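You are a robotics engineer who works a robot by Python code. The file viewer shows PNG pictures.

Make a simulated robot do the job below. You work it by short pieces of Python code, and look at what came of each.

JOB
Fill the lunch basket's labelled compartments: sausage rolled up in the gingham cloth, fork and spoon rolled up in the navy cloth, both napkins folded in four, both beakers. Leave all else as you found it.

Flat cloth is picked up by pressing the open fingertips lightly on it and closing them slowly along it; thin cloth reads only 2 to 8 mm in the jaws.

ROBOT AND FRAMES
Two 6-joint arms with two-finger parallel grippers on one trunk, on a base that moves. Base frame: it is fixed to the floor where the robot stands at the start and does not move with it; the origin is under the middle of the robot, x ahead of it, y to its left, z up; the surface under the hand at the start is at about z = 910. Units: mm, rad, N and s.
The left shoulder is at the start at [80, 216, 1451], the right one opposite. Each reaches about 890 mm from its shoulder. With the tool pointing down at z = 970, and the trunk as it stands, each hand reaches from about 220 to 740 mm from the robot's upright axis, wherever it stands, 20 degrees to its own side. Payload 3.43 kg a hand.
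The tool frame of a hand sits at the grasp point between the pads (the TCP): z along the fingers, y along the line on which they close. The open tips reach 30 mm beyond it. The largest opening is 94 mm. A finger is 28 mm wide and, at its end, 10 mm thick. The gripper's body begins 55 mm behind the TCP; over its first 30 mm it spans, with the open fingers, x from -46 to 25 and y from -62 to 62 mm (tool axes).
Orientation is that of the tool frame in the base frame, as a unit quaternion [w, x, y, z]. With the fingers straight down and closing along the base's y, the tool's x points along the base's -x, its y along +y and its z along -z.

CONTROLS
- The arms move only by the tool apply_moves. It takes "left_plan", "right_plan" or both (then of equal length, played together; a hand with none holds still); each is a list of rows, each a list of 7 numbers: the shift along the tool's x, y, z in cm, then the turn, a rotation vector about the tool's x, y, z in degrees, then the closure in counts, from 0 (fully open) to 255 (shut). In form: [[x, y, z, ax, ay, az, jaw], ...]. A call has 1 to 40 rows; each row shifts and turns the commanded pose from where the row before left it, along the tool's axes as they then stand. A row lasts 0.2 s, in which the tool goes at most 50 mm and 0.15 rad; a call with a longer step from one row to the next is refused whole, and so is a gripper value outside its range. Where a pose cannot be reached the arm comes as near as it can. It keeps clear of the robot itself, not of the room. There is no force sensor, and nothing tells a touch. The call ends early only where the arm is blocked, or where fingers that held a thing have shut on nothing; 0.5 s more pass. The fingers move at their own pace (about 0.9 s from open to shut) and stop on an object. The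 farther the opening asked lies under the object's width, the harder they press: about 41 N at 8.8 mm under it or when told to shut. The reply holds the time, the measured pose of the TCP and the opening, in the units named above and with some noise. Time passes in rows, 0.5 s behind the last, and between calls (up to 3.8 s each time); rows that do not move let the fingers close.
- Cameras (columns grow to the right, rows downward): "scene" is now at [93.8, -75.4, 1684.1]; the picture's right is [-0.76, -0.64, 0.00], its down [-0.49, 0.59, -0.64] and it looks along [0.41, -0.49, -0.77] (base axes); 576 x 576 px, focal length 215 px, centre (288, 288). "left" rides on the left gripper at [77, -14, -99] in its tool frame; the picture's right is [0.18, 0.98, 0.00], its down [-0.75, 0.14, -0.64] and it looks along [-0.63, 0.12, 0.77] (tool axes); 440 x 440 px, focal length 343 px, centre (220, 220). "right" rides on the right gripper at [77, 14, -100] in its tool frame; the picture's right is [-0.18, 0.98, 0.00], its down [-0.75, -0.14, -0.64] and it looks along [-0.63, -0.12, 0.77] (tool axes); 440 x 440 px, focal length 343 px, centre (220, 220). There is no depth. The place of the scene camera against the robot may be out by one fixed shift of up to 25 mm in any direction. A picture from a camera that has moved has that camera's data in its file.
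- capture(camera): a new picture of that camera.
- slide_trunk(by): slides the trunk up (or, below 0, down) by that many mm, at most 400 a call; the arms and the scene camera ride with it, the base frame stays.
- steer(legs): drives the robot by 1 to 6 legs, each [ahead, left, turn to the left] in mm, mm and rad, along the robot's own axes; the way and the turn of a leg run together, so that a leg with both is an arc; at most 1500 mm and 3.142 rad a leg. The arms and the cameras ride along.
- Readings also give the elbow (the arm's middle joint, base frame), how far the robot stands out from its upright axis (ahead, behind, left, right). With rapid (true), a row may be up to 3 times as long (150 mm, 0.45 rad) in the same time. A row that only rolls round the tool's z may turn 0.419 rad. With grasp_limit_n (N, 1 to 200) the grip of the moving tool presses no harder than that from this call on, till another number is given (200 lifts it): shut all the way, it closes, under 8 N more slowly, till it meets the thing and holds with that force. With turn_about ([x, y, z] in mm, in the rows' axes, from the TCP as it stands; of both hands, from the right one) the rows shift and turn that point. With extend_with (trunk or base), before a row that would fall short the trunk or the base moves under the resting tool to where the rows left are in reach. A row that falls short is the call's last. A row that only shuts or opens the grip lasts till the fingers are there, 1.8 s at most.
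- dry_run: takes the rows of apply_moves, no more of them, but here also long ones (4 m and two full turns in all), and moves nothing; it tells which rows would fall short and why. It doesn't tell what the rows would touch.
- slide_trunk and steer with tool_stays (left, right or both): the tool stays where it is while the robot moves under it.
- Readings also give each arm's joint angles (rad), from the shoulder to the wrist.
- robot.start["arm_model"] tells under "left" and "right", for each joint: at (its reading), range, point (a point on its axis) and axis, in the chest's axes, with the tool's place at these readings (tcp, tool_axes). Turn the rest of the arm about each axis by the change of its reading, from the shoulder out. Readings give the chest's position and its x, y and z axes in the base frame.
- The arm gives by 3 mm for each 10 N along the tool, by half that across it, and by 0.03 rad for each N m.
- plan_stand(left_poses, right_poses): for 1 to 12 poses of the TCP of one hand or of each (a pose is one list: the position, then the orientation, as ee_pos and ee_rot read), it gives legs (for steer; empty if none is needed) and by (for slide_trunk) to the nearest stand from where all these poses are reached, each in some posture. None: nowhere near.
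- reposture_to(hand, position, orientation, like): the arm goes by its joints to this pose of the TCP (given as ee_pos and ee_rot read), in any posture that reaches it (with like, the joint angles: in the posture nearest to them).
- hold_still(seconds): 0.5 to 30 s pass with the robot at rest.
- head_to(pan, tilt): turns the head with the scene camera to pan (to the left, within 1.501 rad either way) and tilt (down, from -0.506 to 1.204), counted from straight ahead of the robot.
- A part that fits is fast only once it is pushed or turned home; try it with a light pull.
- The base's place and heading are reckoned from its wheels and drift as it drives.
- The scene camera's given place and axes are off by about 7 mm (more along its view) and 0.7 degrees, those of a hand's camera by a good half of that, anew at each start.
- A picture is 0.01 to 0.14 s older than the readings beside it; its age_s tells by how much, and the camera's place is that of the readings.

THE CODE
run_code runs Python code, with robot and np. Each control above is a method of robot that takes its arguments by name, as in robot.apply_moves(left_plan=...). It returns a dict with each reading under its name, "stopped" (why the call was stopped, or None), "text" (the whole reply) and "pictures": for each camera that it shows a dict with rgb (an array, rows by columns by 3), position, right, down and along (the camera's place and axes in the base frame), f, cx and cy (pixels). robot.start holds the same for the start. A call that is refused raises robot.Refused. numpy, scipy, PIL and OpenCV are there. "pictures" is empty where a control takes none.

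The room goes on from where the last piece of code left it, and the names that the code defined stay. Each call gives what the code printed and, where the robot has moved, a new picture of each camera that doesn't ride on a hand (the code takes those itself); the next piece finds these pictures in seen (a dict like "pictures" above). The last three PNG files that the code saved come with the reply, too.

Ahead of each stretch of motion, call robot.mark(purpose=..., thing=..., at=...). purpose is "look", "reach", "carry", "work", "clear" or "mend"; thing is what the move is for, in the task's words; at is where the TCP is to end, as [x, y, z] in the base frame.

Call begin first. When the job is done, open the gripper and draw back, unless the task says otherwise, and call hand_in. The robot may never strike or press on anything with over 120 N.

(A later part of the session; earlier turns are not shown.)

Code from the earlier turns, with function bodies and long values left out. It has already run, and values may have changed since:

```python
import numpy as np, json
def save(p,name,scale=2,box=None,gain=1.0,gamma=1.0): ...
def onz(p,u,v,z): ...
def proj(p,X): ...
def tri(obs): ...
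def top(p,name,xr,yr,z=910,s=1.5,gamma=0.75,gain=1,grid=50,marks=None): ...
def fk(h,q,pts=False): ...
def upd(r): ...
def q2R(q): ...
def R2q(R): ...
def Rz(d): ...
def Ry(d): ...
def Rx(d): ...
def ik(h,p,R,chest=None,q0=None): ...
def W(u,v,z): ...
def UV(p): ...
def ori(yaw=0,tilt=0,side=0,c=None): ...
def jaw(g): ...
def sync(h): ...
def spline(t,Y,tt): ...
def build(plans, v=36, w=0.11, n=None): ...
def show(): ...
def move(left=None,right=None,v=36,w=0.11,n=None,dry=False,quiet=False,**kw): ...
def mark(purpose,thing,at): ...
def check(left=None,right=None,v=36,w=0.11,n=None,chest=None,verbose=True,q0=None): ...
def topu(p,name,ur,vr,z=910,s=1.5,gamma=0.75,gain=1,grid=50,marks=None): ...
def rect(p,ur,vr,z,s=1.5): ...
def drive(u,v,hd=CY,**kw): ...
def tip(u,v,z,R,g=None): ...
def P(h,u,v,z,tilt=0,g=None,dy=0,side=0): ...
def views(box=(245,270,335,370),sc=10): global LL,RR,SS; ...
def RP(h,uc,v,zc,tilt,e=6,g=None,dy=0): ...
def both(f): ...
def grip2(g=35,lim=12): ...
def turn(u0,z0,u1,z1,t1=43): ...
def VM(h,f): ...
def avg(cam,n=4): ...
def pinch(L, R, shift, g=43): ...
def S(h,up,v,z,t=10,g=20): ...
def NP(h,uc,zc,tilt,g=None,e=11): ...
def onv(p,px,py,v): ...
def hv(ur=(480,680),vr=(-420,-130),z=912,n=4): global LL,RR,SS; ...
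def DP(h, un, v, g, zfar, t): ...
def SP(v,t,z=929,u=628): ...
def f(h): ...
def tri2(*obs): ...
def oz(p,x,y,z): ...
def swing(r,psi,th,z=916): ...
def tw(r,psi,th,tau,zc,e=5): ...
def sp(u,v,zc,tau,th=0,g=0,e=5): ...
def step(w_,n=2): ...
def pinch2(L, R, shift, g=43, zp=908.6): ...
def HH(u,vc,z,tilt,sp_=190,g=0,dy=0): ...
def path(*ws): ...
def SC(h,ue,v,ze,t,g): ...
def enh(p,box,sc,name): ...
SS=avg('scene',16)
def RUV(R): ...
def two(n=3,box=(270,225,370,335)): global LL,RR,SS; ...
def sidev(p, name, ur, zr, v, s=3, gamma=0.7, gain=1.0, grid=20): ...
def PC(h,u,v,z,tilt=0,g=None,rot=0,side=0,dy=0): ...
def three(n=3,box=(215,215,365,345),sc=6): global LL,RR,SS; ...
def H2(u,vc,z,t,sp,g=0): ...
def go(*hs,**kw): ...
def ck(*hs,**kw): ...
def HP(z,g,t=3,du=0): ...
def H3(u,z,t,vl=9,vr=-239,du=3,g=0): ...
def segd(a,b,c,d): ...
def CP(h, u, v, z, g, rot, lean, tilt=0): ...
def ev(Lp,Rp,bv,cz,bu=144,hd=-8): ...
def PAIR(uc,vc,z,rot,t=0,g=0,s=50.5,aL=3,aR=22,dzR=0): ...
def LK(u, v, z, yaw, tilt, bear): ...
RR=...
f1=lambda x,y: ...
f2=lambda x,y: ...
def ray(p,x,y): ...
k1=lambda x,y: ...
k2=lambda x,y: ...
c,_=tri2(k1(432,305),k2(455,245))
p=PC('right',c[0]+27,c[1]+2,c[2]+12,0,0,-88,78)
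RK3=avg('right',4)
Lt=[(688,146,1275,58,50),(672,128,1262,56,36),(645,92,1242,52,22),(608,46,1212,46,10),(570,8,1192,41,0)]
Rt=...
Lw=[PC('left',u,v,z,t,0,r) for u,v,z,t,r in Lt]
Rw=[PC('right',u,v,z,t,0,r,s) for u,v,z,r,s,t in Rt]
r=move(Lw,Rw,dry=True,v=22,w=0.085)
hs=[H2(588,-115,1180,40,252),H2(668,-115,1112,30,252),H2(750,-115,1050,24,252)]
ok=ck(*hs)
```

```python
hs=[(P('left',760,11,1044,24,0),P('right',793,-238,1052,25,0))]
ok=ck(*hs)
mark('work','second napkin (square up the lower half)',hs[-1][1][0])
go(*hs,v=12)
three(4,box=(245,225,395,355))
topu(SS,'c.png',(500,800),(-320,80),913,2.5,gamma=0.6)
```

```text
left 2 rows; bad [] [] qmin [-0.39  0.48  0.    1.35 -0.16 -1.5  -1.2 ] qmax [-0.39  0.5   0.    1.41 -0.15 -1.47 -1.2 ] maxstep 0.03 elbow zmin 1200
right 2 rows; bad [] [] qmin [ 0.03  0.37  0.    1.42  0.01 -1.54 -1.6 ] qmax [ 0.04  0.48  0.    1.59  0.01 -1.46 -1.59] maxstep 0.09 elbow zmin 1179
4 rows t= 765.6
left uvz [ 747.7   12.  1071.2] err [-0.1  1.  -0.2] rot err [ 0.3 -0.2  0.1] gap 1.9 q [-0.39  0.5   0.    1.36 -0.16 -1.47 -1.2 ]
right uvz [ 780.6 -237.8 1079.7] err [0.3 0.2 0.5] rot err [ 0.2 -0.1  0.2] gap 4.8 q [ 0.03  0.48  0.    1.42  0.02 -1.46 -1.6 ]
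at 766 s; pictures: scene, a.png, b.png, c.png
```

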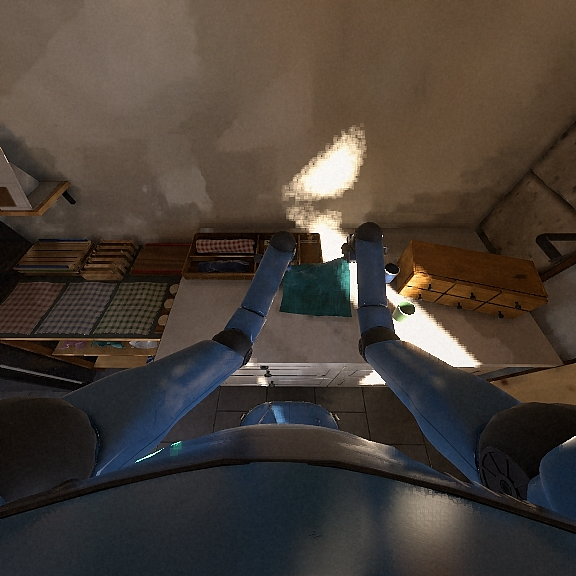

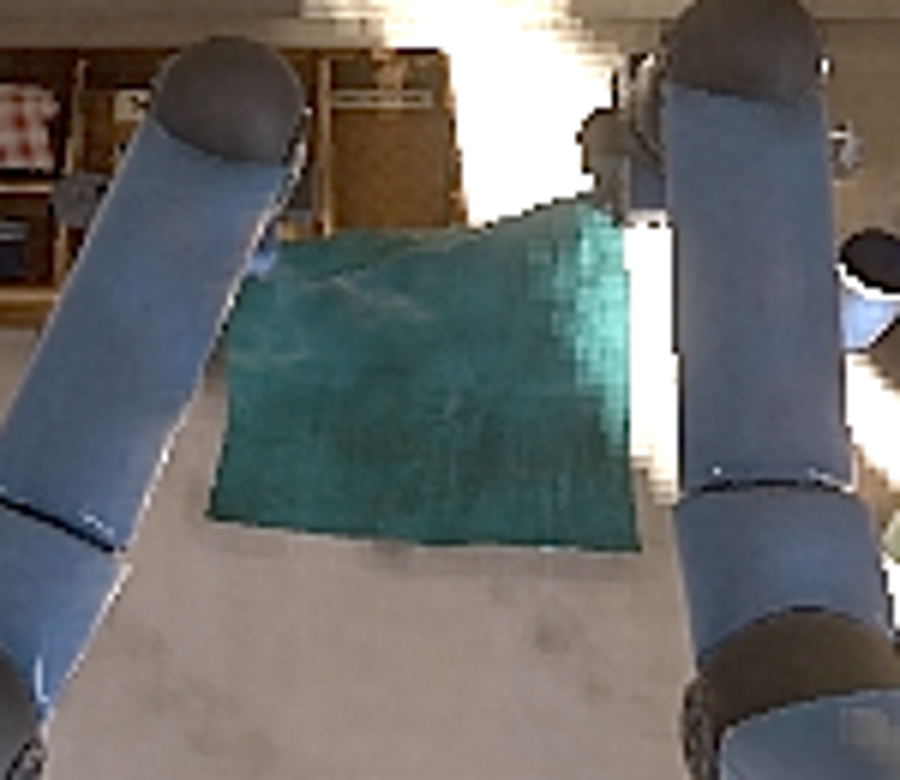

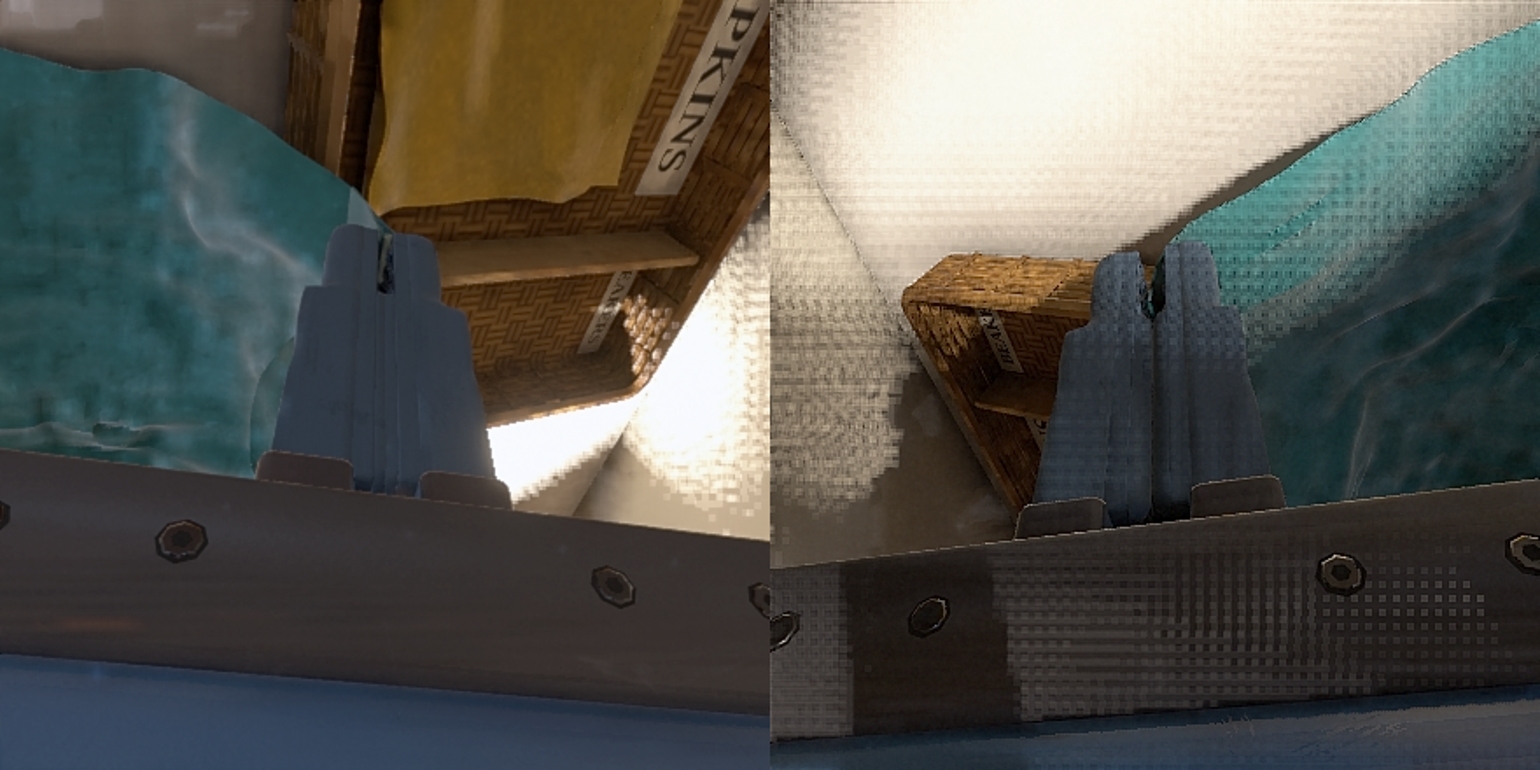

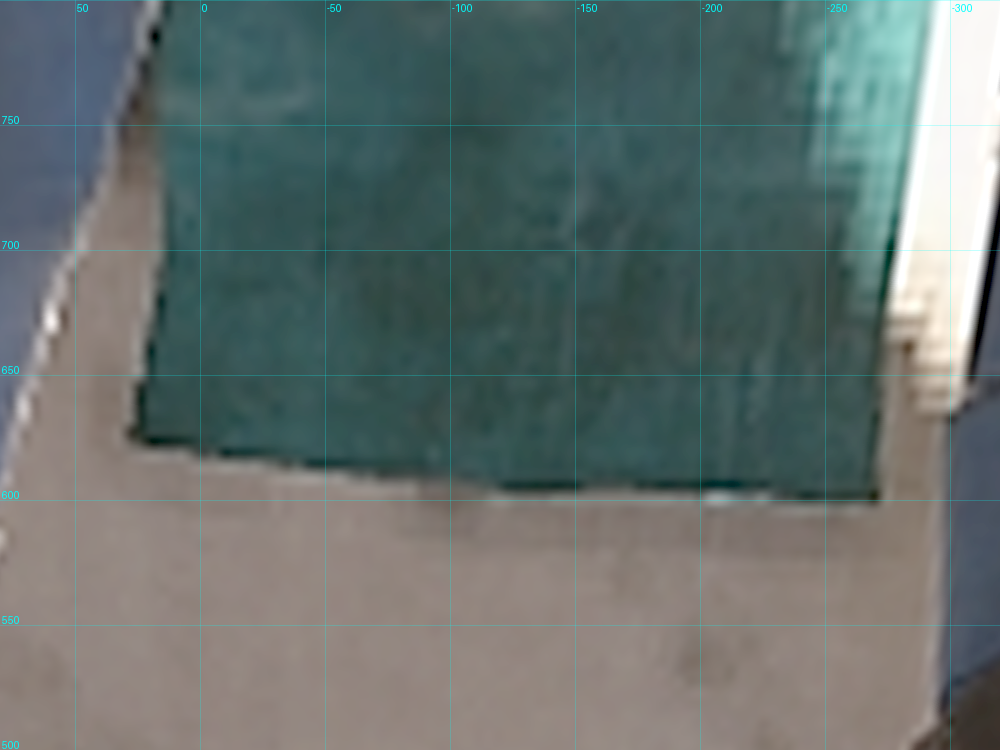

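```python
def H4(l,r,t,g=0): return (P('left',l[0],l[1],l[2],t,g),P('right',r[0],r[1],r[2],t,g))
hs=[H4((776,7,1018),(762,-242,1040),23),H4((773,6,1002),(752,-243,1022),24),H4((722,6,968),(692,-243,980),35),H4((668,6,934),(632,-243,936),47)]
ok=ck(*hs)
if ok:
    mark('work','second napkin (first fold)',hs[-1][0][0])
    go(*hs,v=[14,9,18,16])
    three(4,box=(245,225,395,355))
    topu(SS,'c.png',(540,810),(-330,80),916,2.5,gamma=0.6)
```

```text
left 8 rows; bad [] [] qmin [-0.57  0.06  0.    1.17 -0.54 -1.47 -1.2 ] qmax [-0.38  0.56  0.    1.47 -0.15 -0.87 -0.8 ] maxstep 0.17 elbow zmin 1144
right 8 rows; bad [] [] qmin [ 0.03 -0.2   0.    1.42  0.01 -1.51 -1.67] qmax [ 0.07  0.48  0.    1.76  0.07 -0.73 -1.59] maxstep 0.17 elbow zmin 1140
17 rows t= 769.7
left uvz [645.8   7.5 954.6] err [-0.2  1.5  0.1] rot err [ 0.3 -0.2  0.1] gap 1.9 q [-0.57  0.06  0.    1.48 -0.54 -0.87 -0.8 ]
right uvz [ 609.9 -243.1  957.3] err [-0.2 -0.1  0.8] rot err [ 0. -0.  0.] gap 4.8 q [ 0.07 -0.21  0.    1.75  0.07 -0.73 -1.67]
at 770 s; pictures: scene, a.png, b.png, c.png
```

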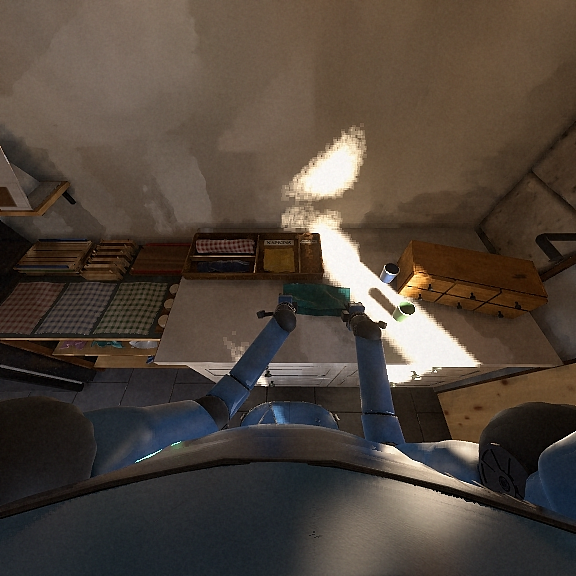

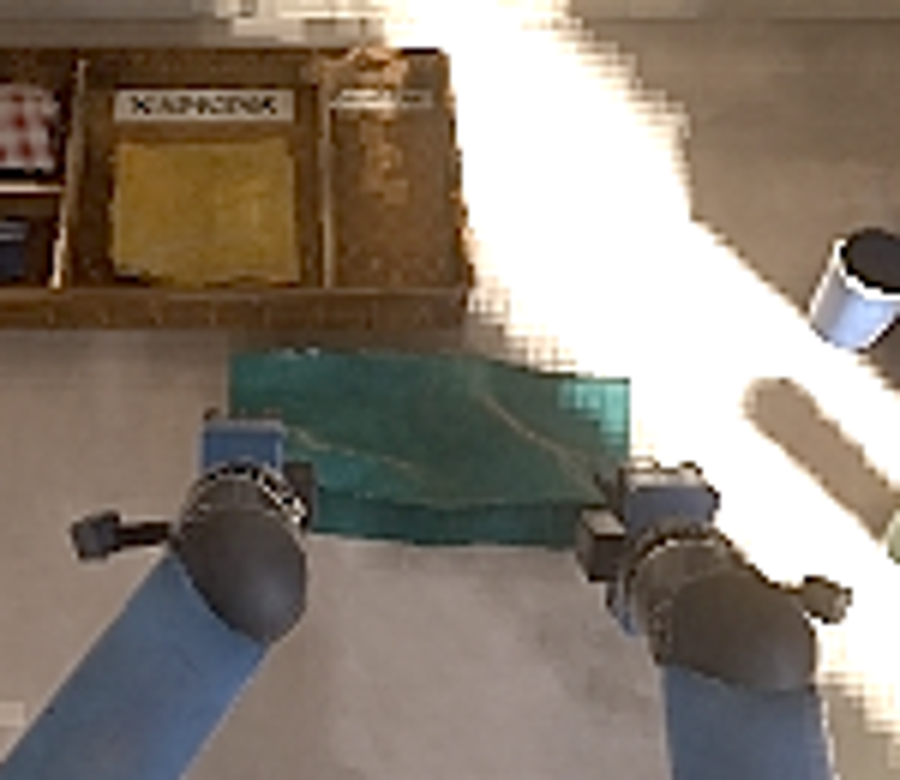

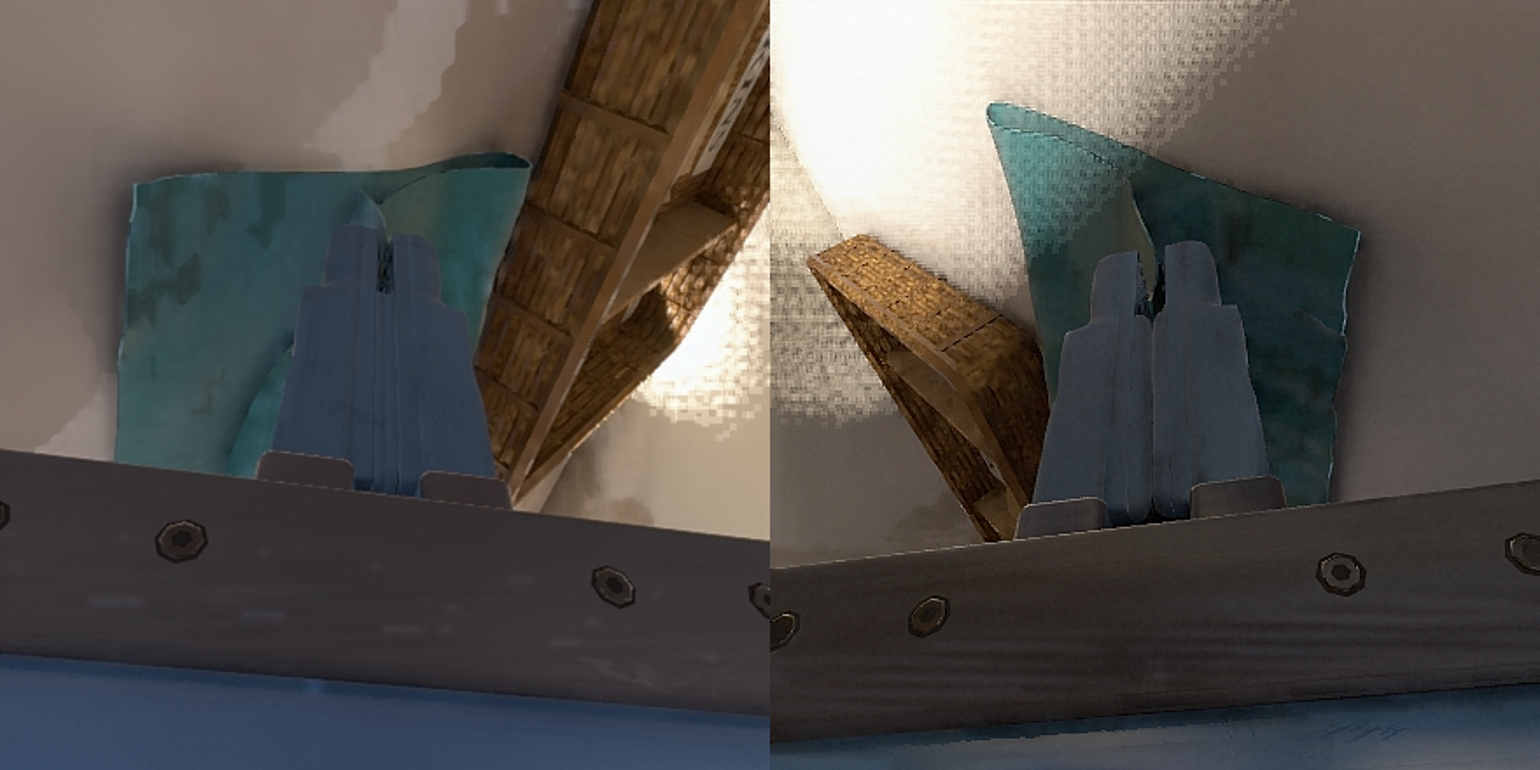

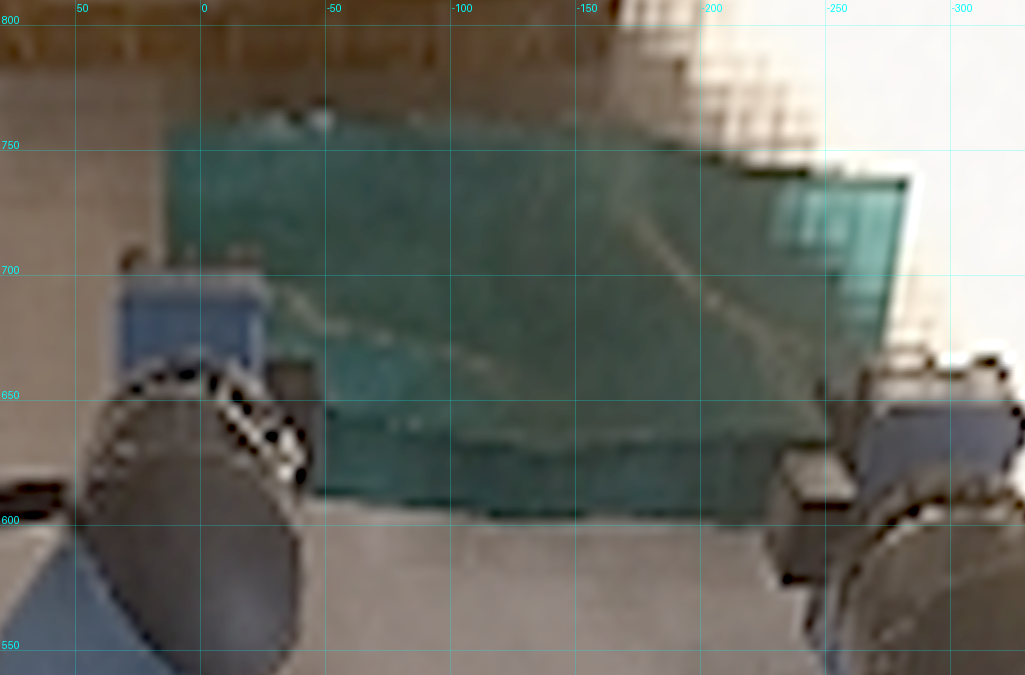

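```python
hs=[H4((657,13,929),(626,-246,931),50)]
go(*hs,n=[3])
three(4,box=(245,225,395,355))
topu(SS,'c.png',(540,810),(-330,80),916,2.5,gamma=0.6)
```

```text
3 rows t= 770.7
left uvz [634.3  14.4 948.2] err [ 0.2  1.4 -0.1] rot err [ 0.2 -0.1  0. ] gap 1.9 q [-0.58  0.01  0.    1.48 -0.62 -0.81 -0.72]
right uvz [ 603.  -245.8  950.7] err [-0.   0.2  0.4] rot err [0.1 0.  0.1] gap 4.8 q [ 0.08 -0.24  0.    1.74  0.1  -0.63 -1.71]
at 771 s; pictures: scene, a.png, b.png, c.png
```

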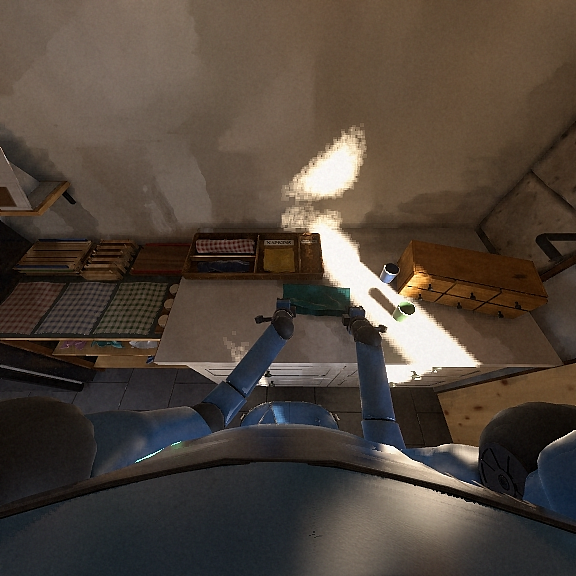

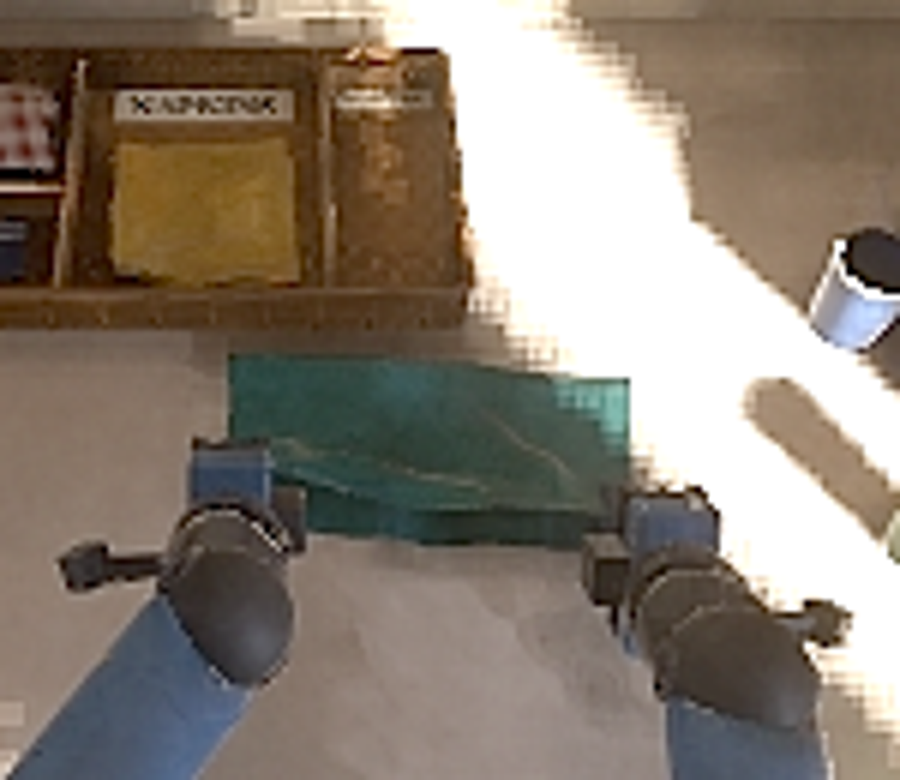

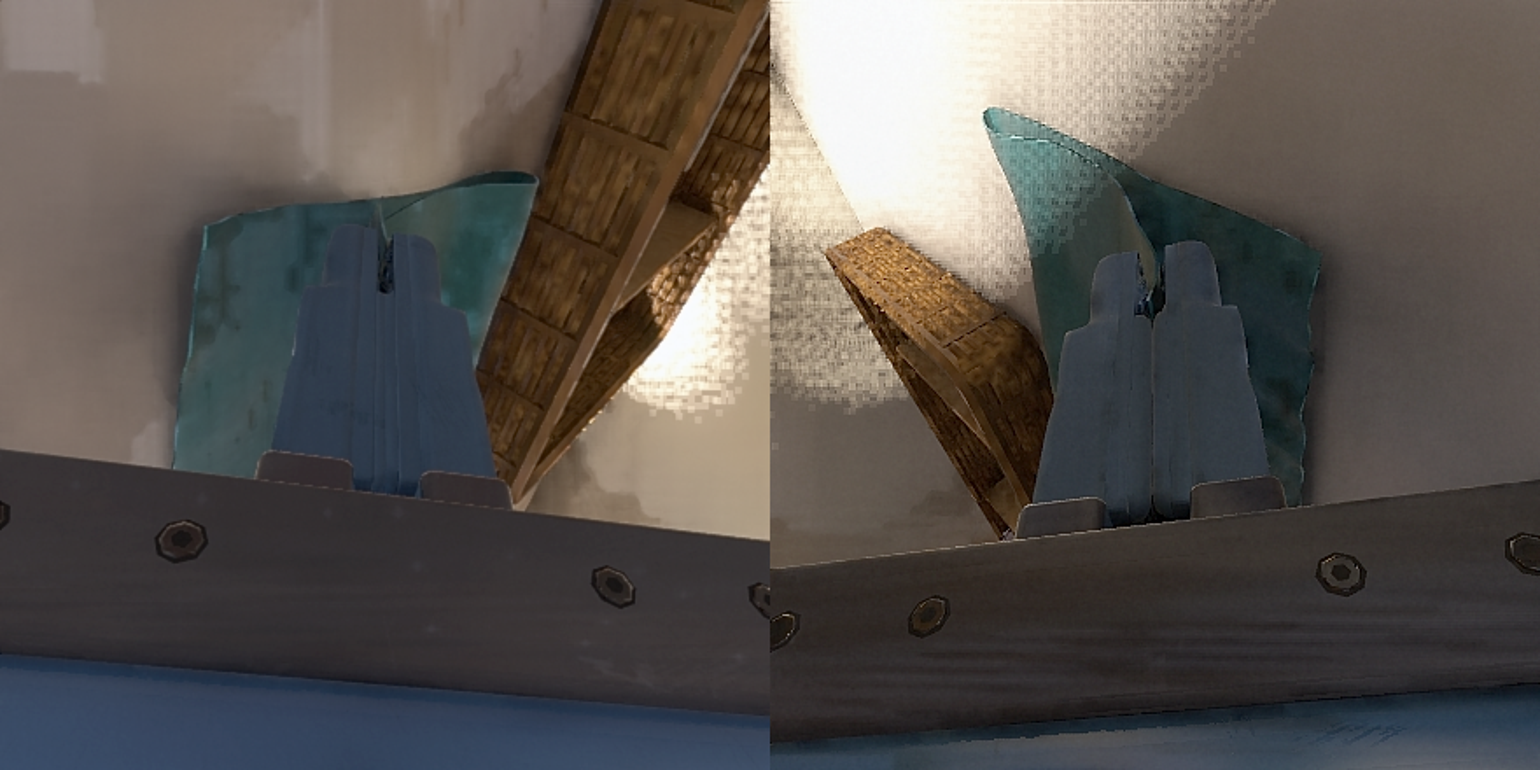

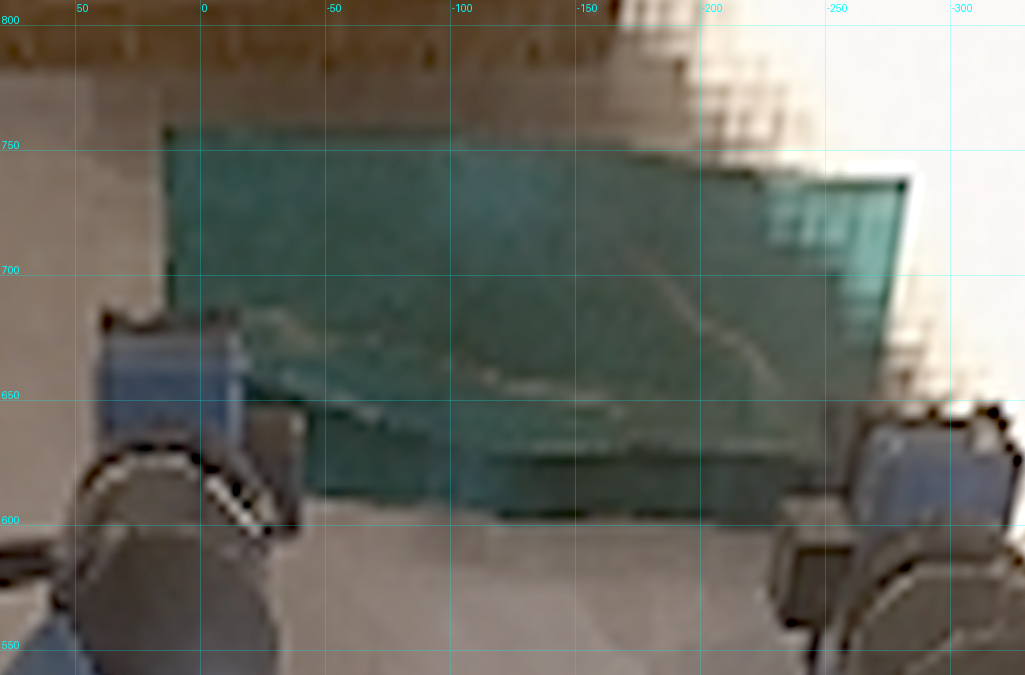

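```python
hs=[H4((655,13,929),(625,-246,931),50,22),H4((634,16,935),(604,-249,937),50,24),H4((590,30,990),(570,-255,990),36,40)]
ok=ck(*hs)
mark('clear','second napkin (first fold)',hs[-1][0][0])
go(*hs,v=20,n=[3,2,2])
three(5,box=(245,225,395,355))
topu(SS,'c.png',(540,810),(-330,80),916,2.5,gamma=0.6)
```

```text
left 5 rows; bad [] [] qmin [-0.61 -0.09  0.    1.48 -0.62 -1.28 -0.99] qmax [-0.58  0.01  0.    1.9  -0.34 -0.81 -0.71] maxstep 0.19 elbow zmin 1140
right 5 rows; bad [] [] qmin [ 0.08 -0.32  0.    1.73  0.08 -1.17 -1.73] qmax [ 0.12 -0.24  0.    2.08  0.13 -0.63 -1.7 ] maxstep 0.24 elbow zmin 1143
9 rows t= 773.4
left uvz [ 572.2   31.8 1014.2] err [-0.1  1.8 -0.1] rot err [-0.   0.1 -0.1] gap 40.0 q [-0.57 -0.09  0.    1.9  -0.34 -1.28 -1.  ]
right uvz [ 552.3 -255.1 1014.8] err [-0.1 -0.1  0.5] rot err [ 0.1 -0.1  0.1] gap 40.3 q [ 0.12 -0.28  0.    2.08  0.08 -1.18 -1.7 ]
at 773 s; pictures: scene, a.png, b.png, c.png
```

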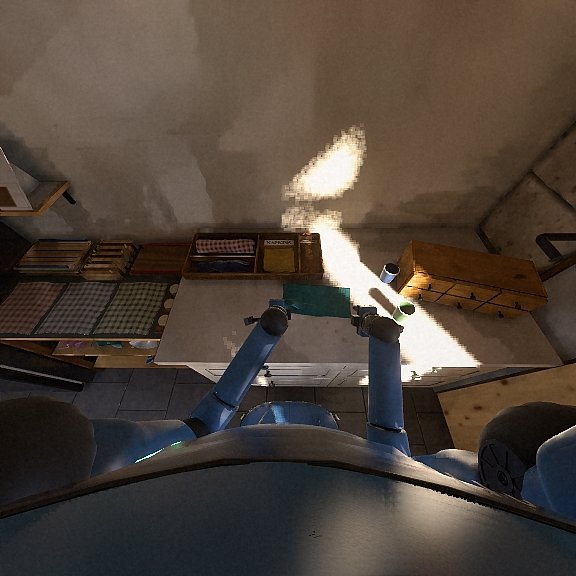

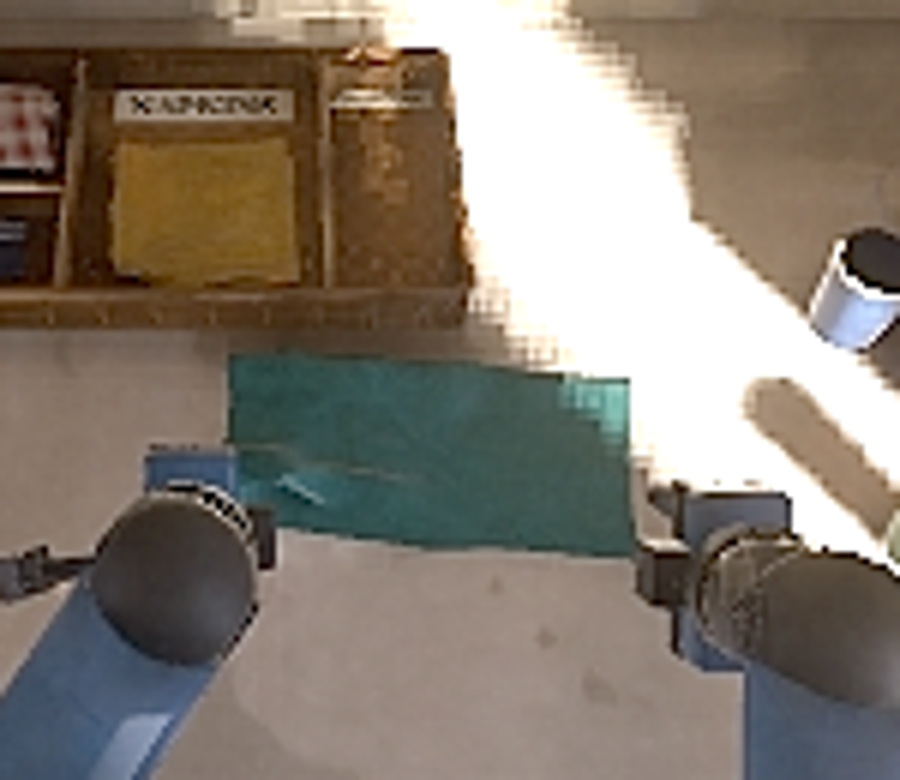

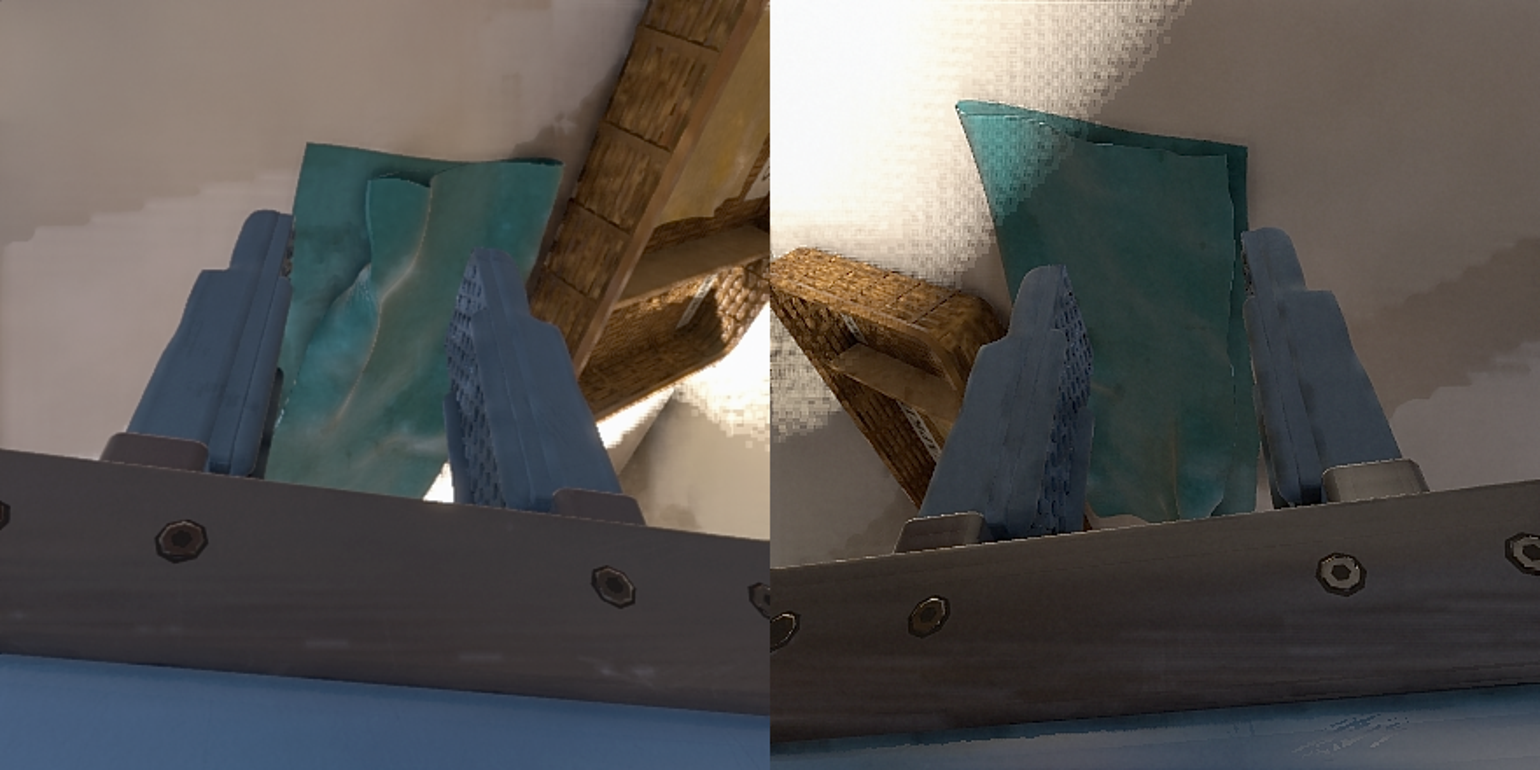

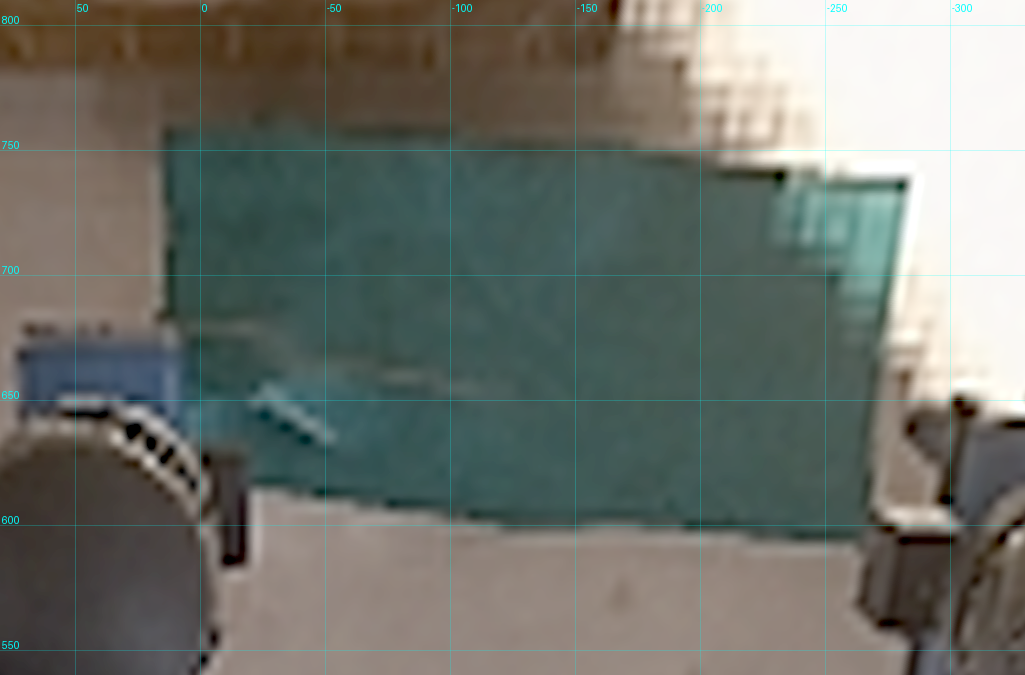

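```python
LL=avg('left',8)
for nm,(x,y,z) in dict(top_corner=(368,180,917),pleat_edge=(430,185,922),pleat_under=(425,187,917),bottom_corner=(305,143,912),fold=(562,163,916),edge2=(372,265,922),ridge2=(385,295,925),ridge3=(340,410,920)).items():
    print(nm,oz(LL,x/1.75,y/1.75,z))
print('R top',oz(RR,(1226-770)/1.75,156/1.75,916),'R bottom',oz(RR,(1248-770)/1.75,146/1.75,912),'R fold',oz(RR,(956-770)/1.75,104/1.75,916))
save(LL,'a.png',5,box=(140,60,340,280),gamma=0.6,gain=1.2)
```

```text
top_corner [639.9  22.4 917. ]
pleat_edge [666.7  20.3 922. ]
pleat_under [669.1  17.1 917. ]
bottom_corner [614.6  35.2 912. ]
fold [754.5  21.  916. ]
edge2 [645.2 -11.3 922. ]
ridge2 [652.9 -25.5 925. ]
ridge3 [644.2 -93.2 920. ]
R top [ 594.9 -260.1  916. ] R bottom [ 588.5 -262.2  912. ] R fold [ 733.  -275.7  916. ]
at 773 s; pictures: a.png
```

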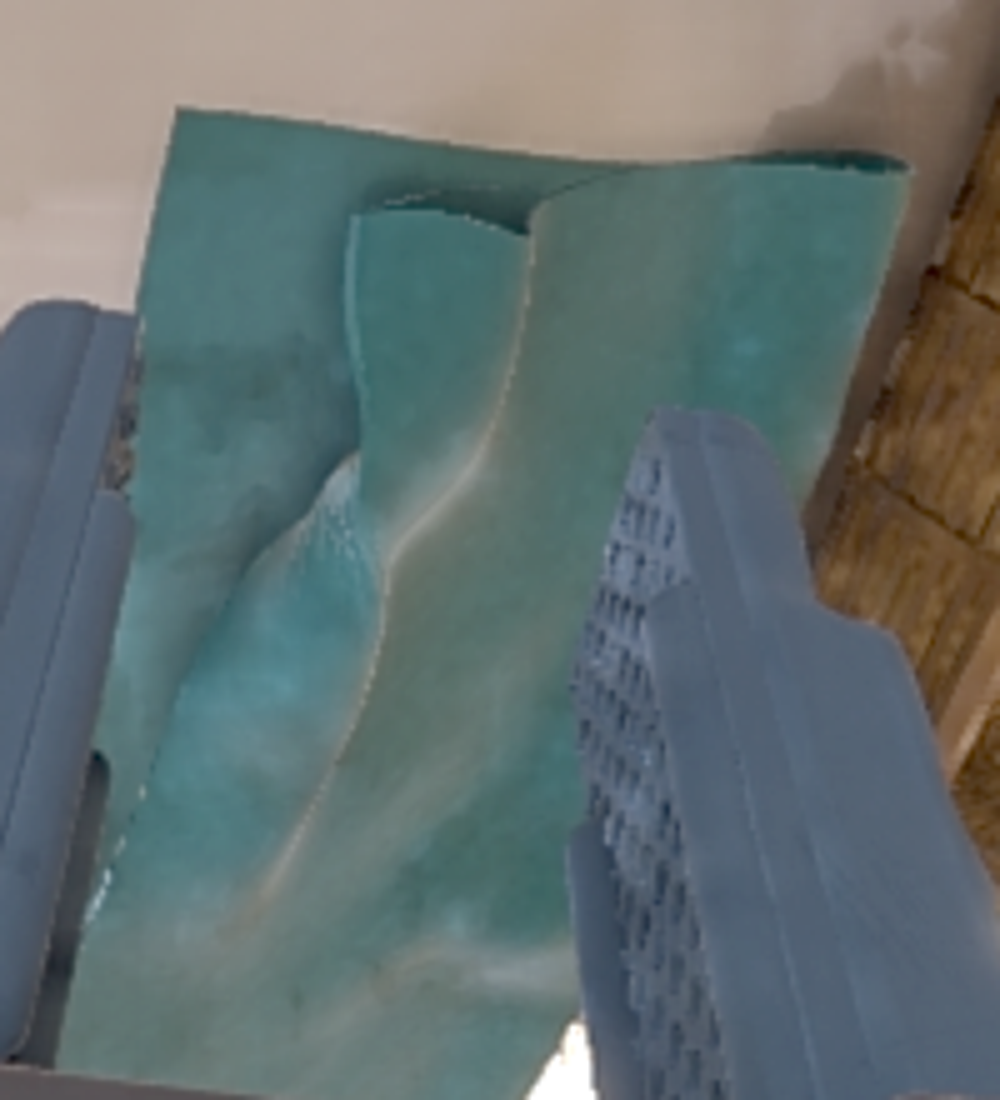

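```python
Lw=[PC('left',615,75,985,22,44,0,-25),PC('left',650,95,965,4,44,0,-55)]
Rw=[P('right',600,-140,985,18,48),P('right',637,-38,945,0,50)]
ok=check(Lw,Rw); print([ev(a,b,-12,1503,bu=102)[1] for a,b in zip(Lw,Rw)])
r=move(Lw,Rw,dry=True)
if ok and 'every row' in r['text']:
    mark('mend','second napkin (tucked corner)',P('right',637,-38,914,0,0)[0])
    move(Lw,Rw,v=32)
    three(5,box=(245,225,395,355))
    save(LL,'c.png',4.5,box=(110,40,330,240),gamma=0.6,gain=1.2)
```

```text
left 11 rows; bad [] [] qmin [-0.58 -0.09  0.    1.1  -0.34 -1.6  -1.83] qmax [ 0.17  0.35  0.    1.92  0.95 -1.27 -0.99] maxstep 0.18 elbow zmin 1140
right 11 rows; bad [] [] qmin [-0.39 -0.28  0.    1.28 -0.07 -1.69 -1.7 ] qmax [ 0.12  0.39  0.    2.08  0.08 -1.17 -1.18] maxstep 0.12 elbow zmin 1140
[array([315., 314., 296., 254.]), array([326., 320., 264., 208.])]
11 rows; every row is in reach
11 rows t= 776.1
left uvz [649.  122.2 982.3] err [0.2 2.6 0.1] rot err [-0.1 -0.  -0.1] gap 42.9 q [ 0.18  0.35  0.    1.1   0.95 -1.61 -1.83]
right uvz [637.  -37.  975.1] err [-0.   1.   0.1] rot err [-0.3  0.2 -0. ] gap 48.5 q [-0.39  0.39  0.    1.28 -0.   -1.68 -1.18]
at 776 s; pictures: scene, a.png, b.png, c.png
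```

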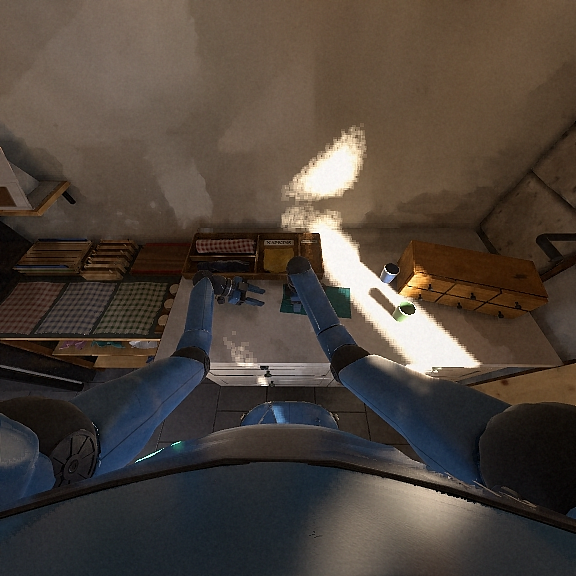

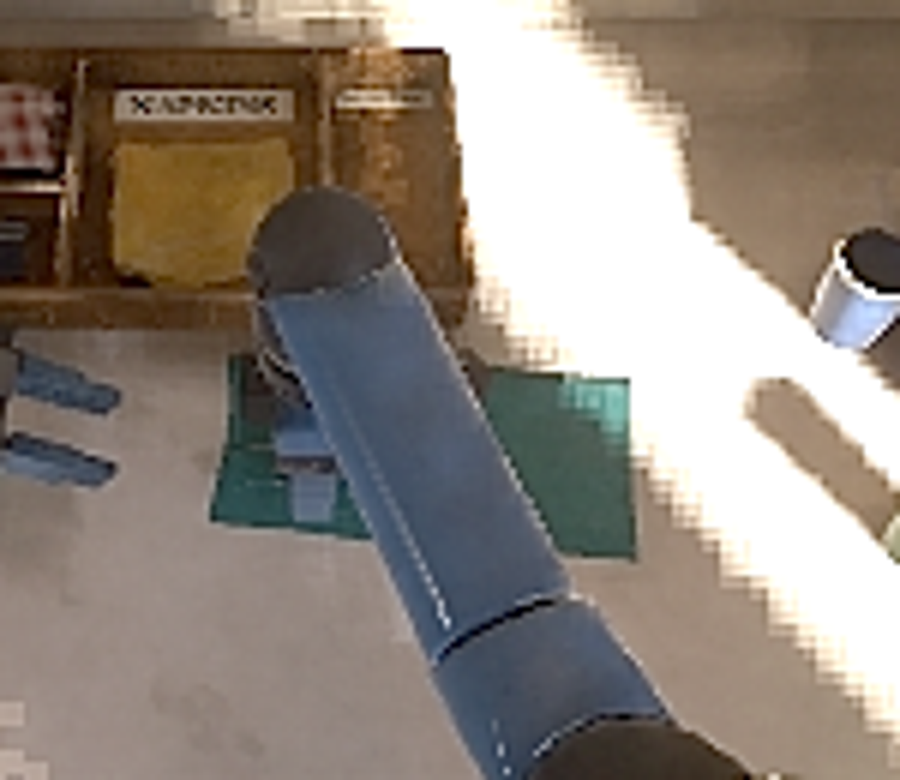

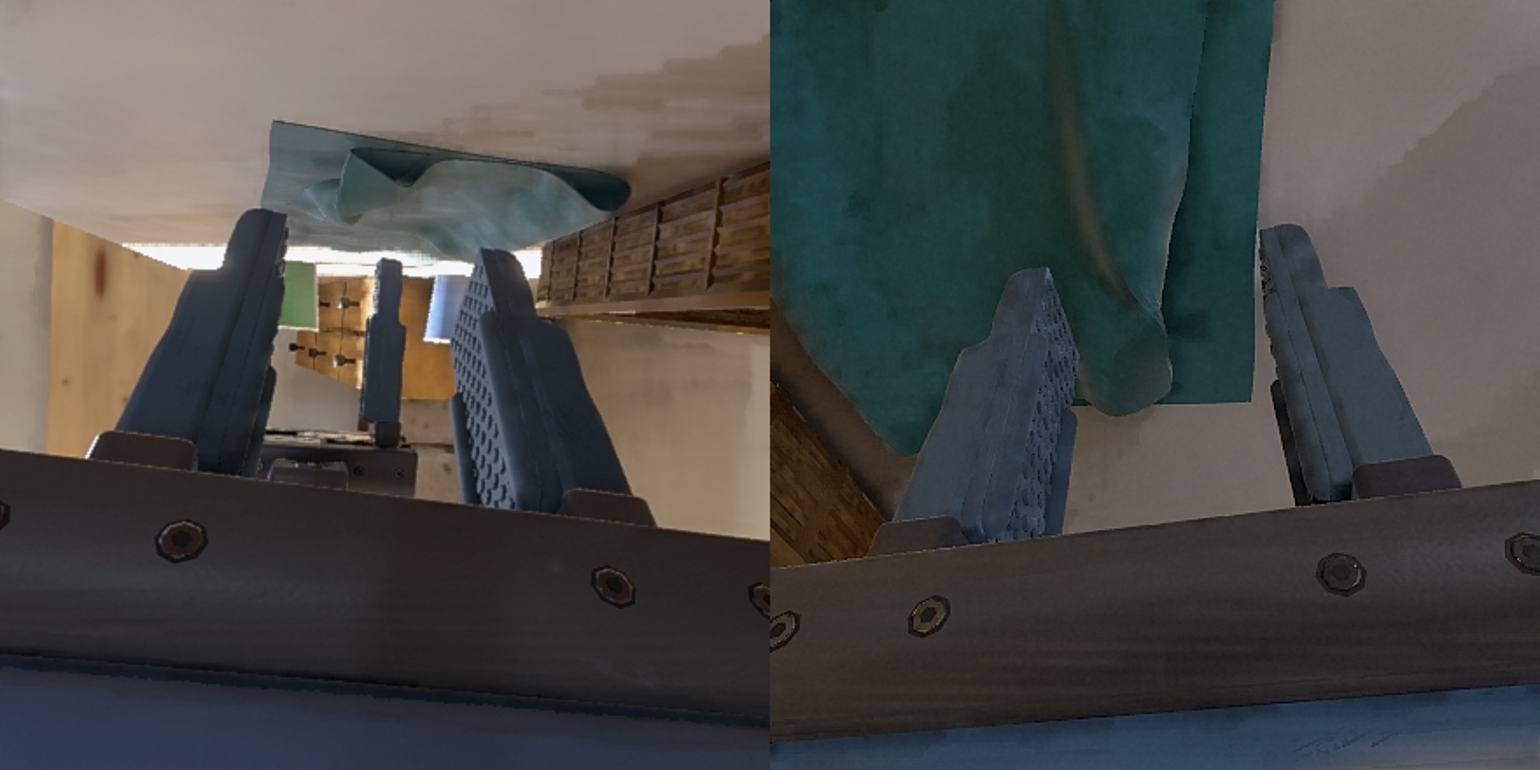

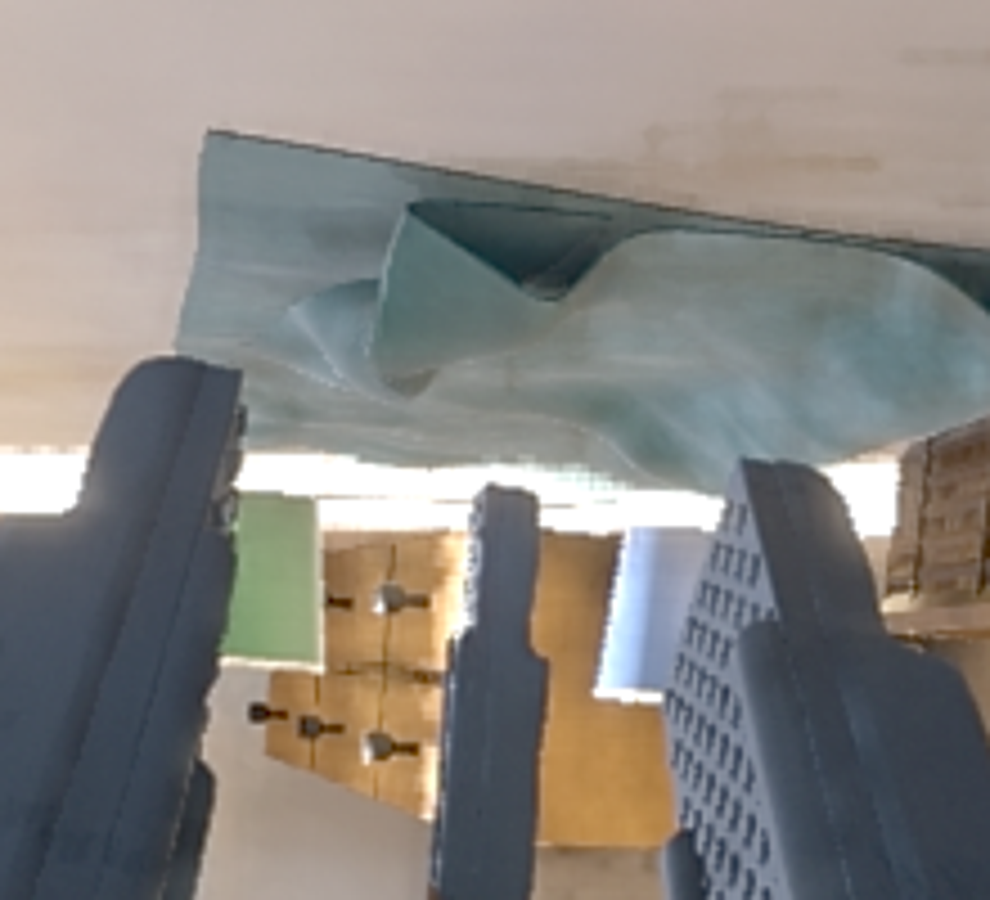

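```python
show()
import inspect
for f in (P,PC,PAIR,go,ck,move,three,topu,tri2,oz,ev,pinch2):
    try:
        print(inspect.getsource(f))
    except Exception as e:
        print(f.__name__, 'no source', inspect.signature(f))
three(6,(520,820,-340,120))
```

```text
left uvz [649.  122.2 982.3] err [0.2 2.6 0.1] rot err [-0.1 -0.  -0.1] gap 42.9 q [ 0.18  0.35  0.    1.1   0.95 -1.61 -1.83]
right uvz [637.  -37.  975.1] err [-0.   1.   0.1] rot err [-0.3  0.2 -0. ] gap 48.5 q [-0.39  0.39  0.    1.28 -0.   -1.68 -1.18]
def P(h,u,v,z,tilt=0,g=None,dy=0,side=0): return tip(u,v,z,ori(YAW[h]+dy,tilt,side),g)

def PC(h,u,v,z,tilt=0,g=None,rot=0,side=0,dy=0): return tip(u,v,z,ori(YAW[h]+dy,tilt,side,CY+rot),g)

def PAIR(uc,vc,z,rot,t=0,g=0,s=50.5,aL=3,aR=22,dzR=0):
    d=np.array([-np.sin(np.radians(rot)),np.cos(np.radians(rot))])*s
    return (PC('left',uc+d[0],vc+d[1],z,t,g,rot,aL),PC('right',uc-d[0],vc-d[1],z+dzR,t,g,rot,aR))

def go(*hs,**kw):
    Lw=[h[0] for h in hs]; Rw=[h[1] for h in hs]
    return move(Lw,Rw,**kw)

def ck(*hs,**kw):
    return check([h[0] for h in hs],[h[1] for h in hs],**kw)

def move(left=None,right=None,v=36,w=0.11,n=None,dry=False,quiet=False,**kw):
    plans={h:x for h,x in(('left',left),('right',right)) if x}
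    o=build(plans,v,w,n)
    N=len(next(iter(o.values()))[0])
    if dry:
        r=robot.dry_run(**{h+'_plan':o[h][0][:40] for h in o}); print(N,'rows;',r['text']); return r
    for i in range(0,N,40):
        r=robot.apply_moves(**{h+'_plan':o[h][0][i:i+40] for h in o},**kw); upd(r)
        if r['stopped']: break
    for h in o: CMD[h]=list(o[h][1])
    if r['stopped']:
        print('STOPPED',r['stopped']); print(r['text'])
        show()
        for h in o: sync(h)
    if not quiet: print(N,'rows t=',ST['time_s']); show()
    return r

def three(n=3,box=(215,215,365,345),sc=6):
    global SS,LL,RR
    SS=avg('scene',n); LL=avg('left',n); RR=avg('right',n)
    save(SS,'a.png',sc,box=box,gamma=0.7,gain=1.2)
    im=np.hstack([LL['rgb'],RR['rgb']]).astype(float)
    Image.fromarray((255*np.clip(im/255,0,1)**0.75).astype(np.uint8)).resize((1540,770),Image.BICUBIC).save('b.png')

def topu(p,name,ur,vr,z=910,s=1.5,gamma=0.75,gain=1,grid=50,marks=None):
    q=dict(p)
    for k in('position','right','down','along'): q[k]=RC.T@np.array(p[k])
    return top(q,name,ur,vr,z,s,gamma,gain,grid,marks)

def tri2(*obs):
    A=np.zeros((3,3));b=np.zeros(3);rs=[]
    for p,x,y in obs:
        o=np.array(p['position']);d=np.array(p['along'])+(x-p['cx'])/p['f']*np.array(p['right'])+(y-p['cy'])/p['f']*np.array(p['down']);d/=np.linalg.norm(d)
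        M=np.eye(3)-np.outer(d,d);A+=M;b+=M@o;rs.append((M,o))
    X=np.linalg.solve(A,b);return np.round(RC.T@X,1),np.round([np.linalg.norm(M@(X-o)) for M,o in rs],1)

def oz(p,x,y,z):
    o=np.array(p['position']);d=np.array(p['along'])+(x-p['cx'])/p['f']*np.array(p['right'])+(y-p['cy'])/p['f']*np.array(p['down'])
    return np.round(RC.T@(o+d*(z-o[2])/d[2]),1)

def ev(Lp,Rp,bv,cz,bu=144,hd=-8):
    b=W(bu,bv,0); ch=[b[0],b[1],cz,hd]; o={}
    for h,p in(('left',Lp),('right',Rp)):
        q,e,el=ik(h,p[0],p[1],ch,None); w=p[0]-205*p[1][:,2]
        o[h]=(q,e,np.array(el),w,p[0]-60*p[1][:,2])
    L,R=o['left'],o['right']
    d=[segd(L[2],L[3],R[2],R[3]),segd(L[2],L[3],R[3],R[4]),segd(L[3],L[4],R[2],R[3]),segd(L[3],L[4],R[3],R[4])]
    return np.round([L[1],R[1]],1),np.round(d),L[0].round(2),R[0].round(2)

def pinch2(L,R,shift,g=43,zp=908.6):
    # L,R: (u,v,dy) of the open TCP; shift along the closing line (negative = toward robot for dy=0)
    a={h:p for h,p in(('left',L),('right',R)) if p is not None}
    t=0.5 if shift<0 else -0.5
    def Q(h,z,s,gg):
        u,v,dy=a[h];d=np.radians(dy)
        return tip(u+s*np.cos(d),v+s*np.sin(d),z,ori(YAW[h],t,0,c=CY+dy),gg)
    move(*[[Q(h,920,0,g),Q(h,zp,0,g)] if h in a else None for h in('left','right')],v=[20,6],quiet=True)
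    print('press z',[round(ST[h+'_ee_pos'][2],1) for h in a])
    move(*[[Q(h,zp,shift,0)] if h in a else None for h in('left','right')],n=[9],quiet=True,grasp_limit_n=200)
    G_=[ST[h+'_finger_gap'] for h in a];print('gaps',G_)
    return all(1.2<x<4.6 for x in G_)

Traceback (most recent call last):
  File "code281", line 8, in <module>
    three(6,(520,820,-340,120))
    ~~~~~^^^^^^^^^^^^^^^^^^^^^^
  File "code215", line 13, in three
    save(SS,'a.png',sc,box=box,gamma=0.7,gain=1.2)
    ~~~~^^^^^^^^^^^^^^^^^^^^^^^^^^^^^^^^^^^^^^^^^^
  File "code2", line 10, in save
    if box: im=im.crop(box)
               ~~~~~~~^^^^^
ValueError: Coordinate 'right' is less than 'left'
at 776 s; pictures: none, as the robot has not moved
```

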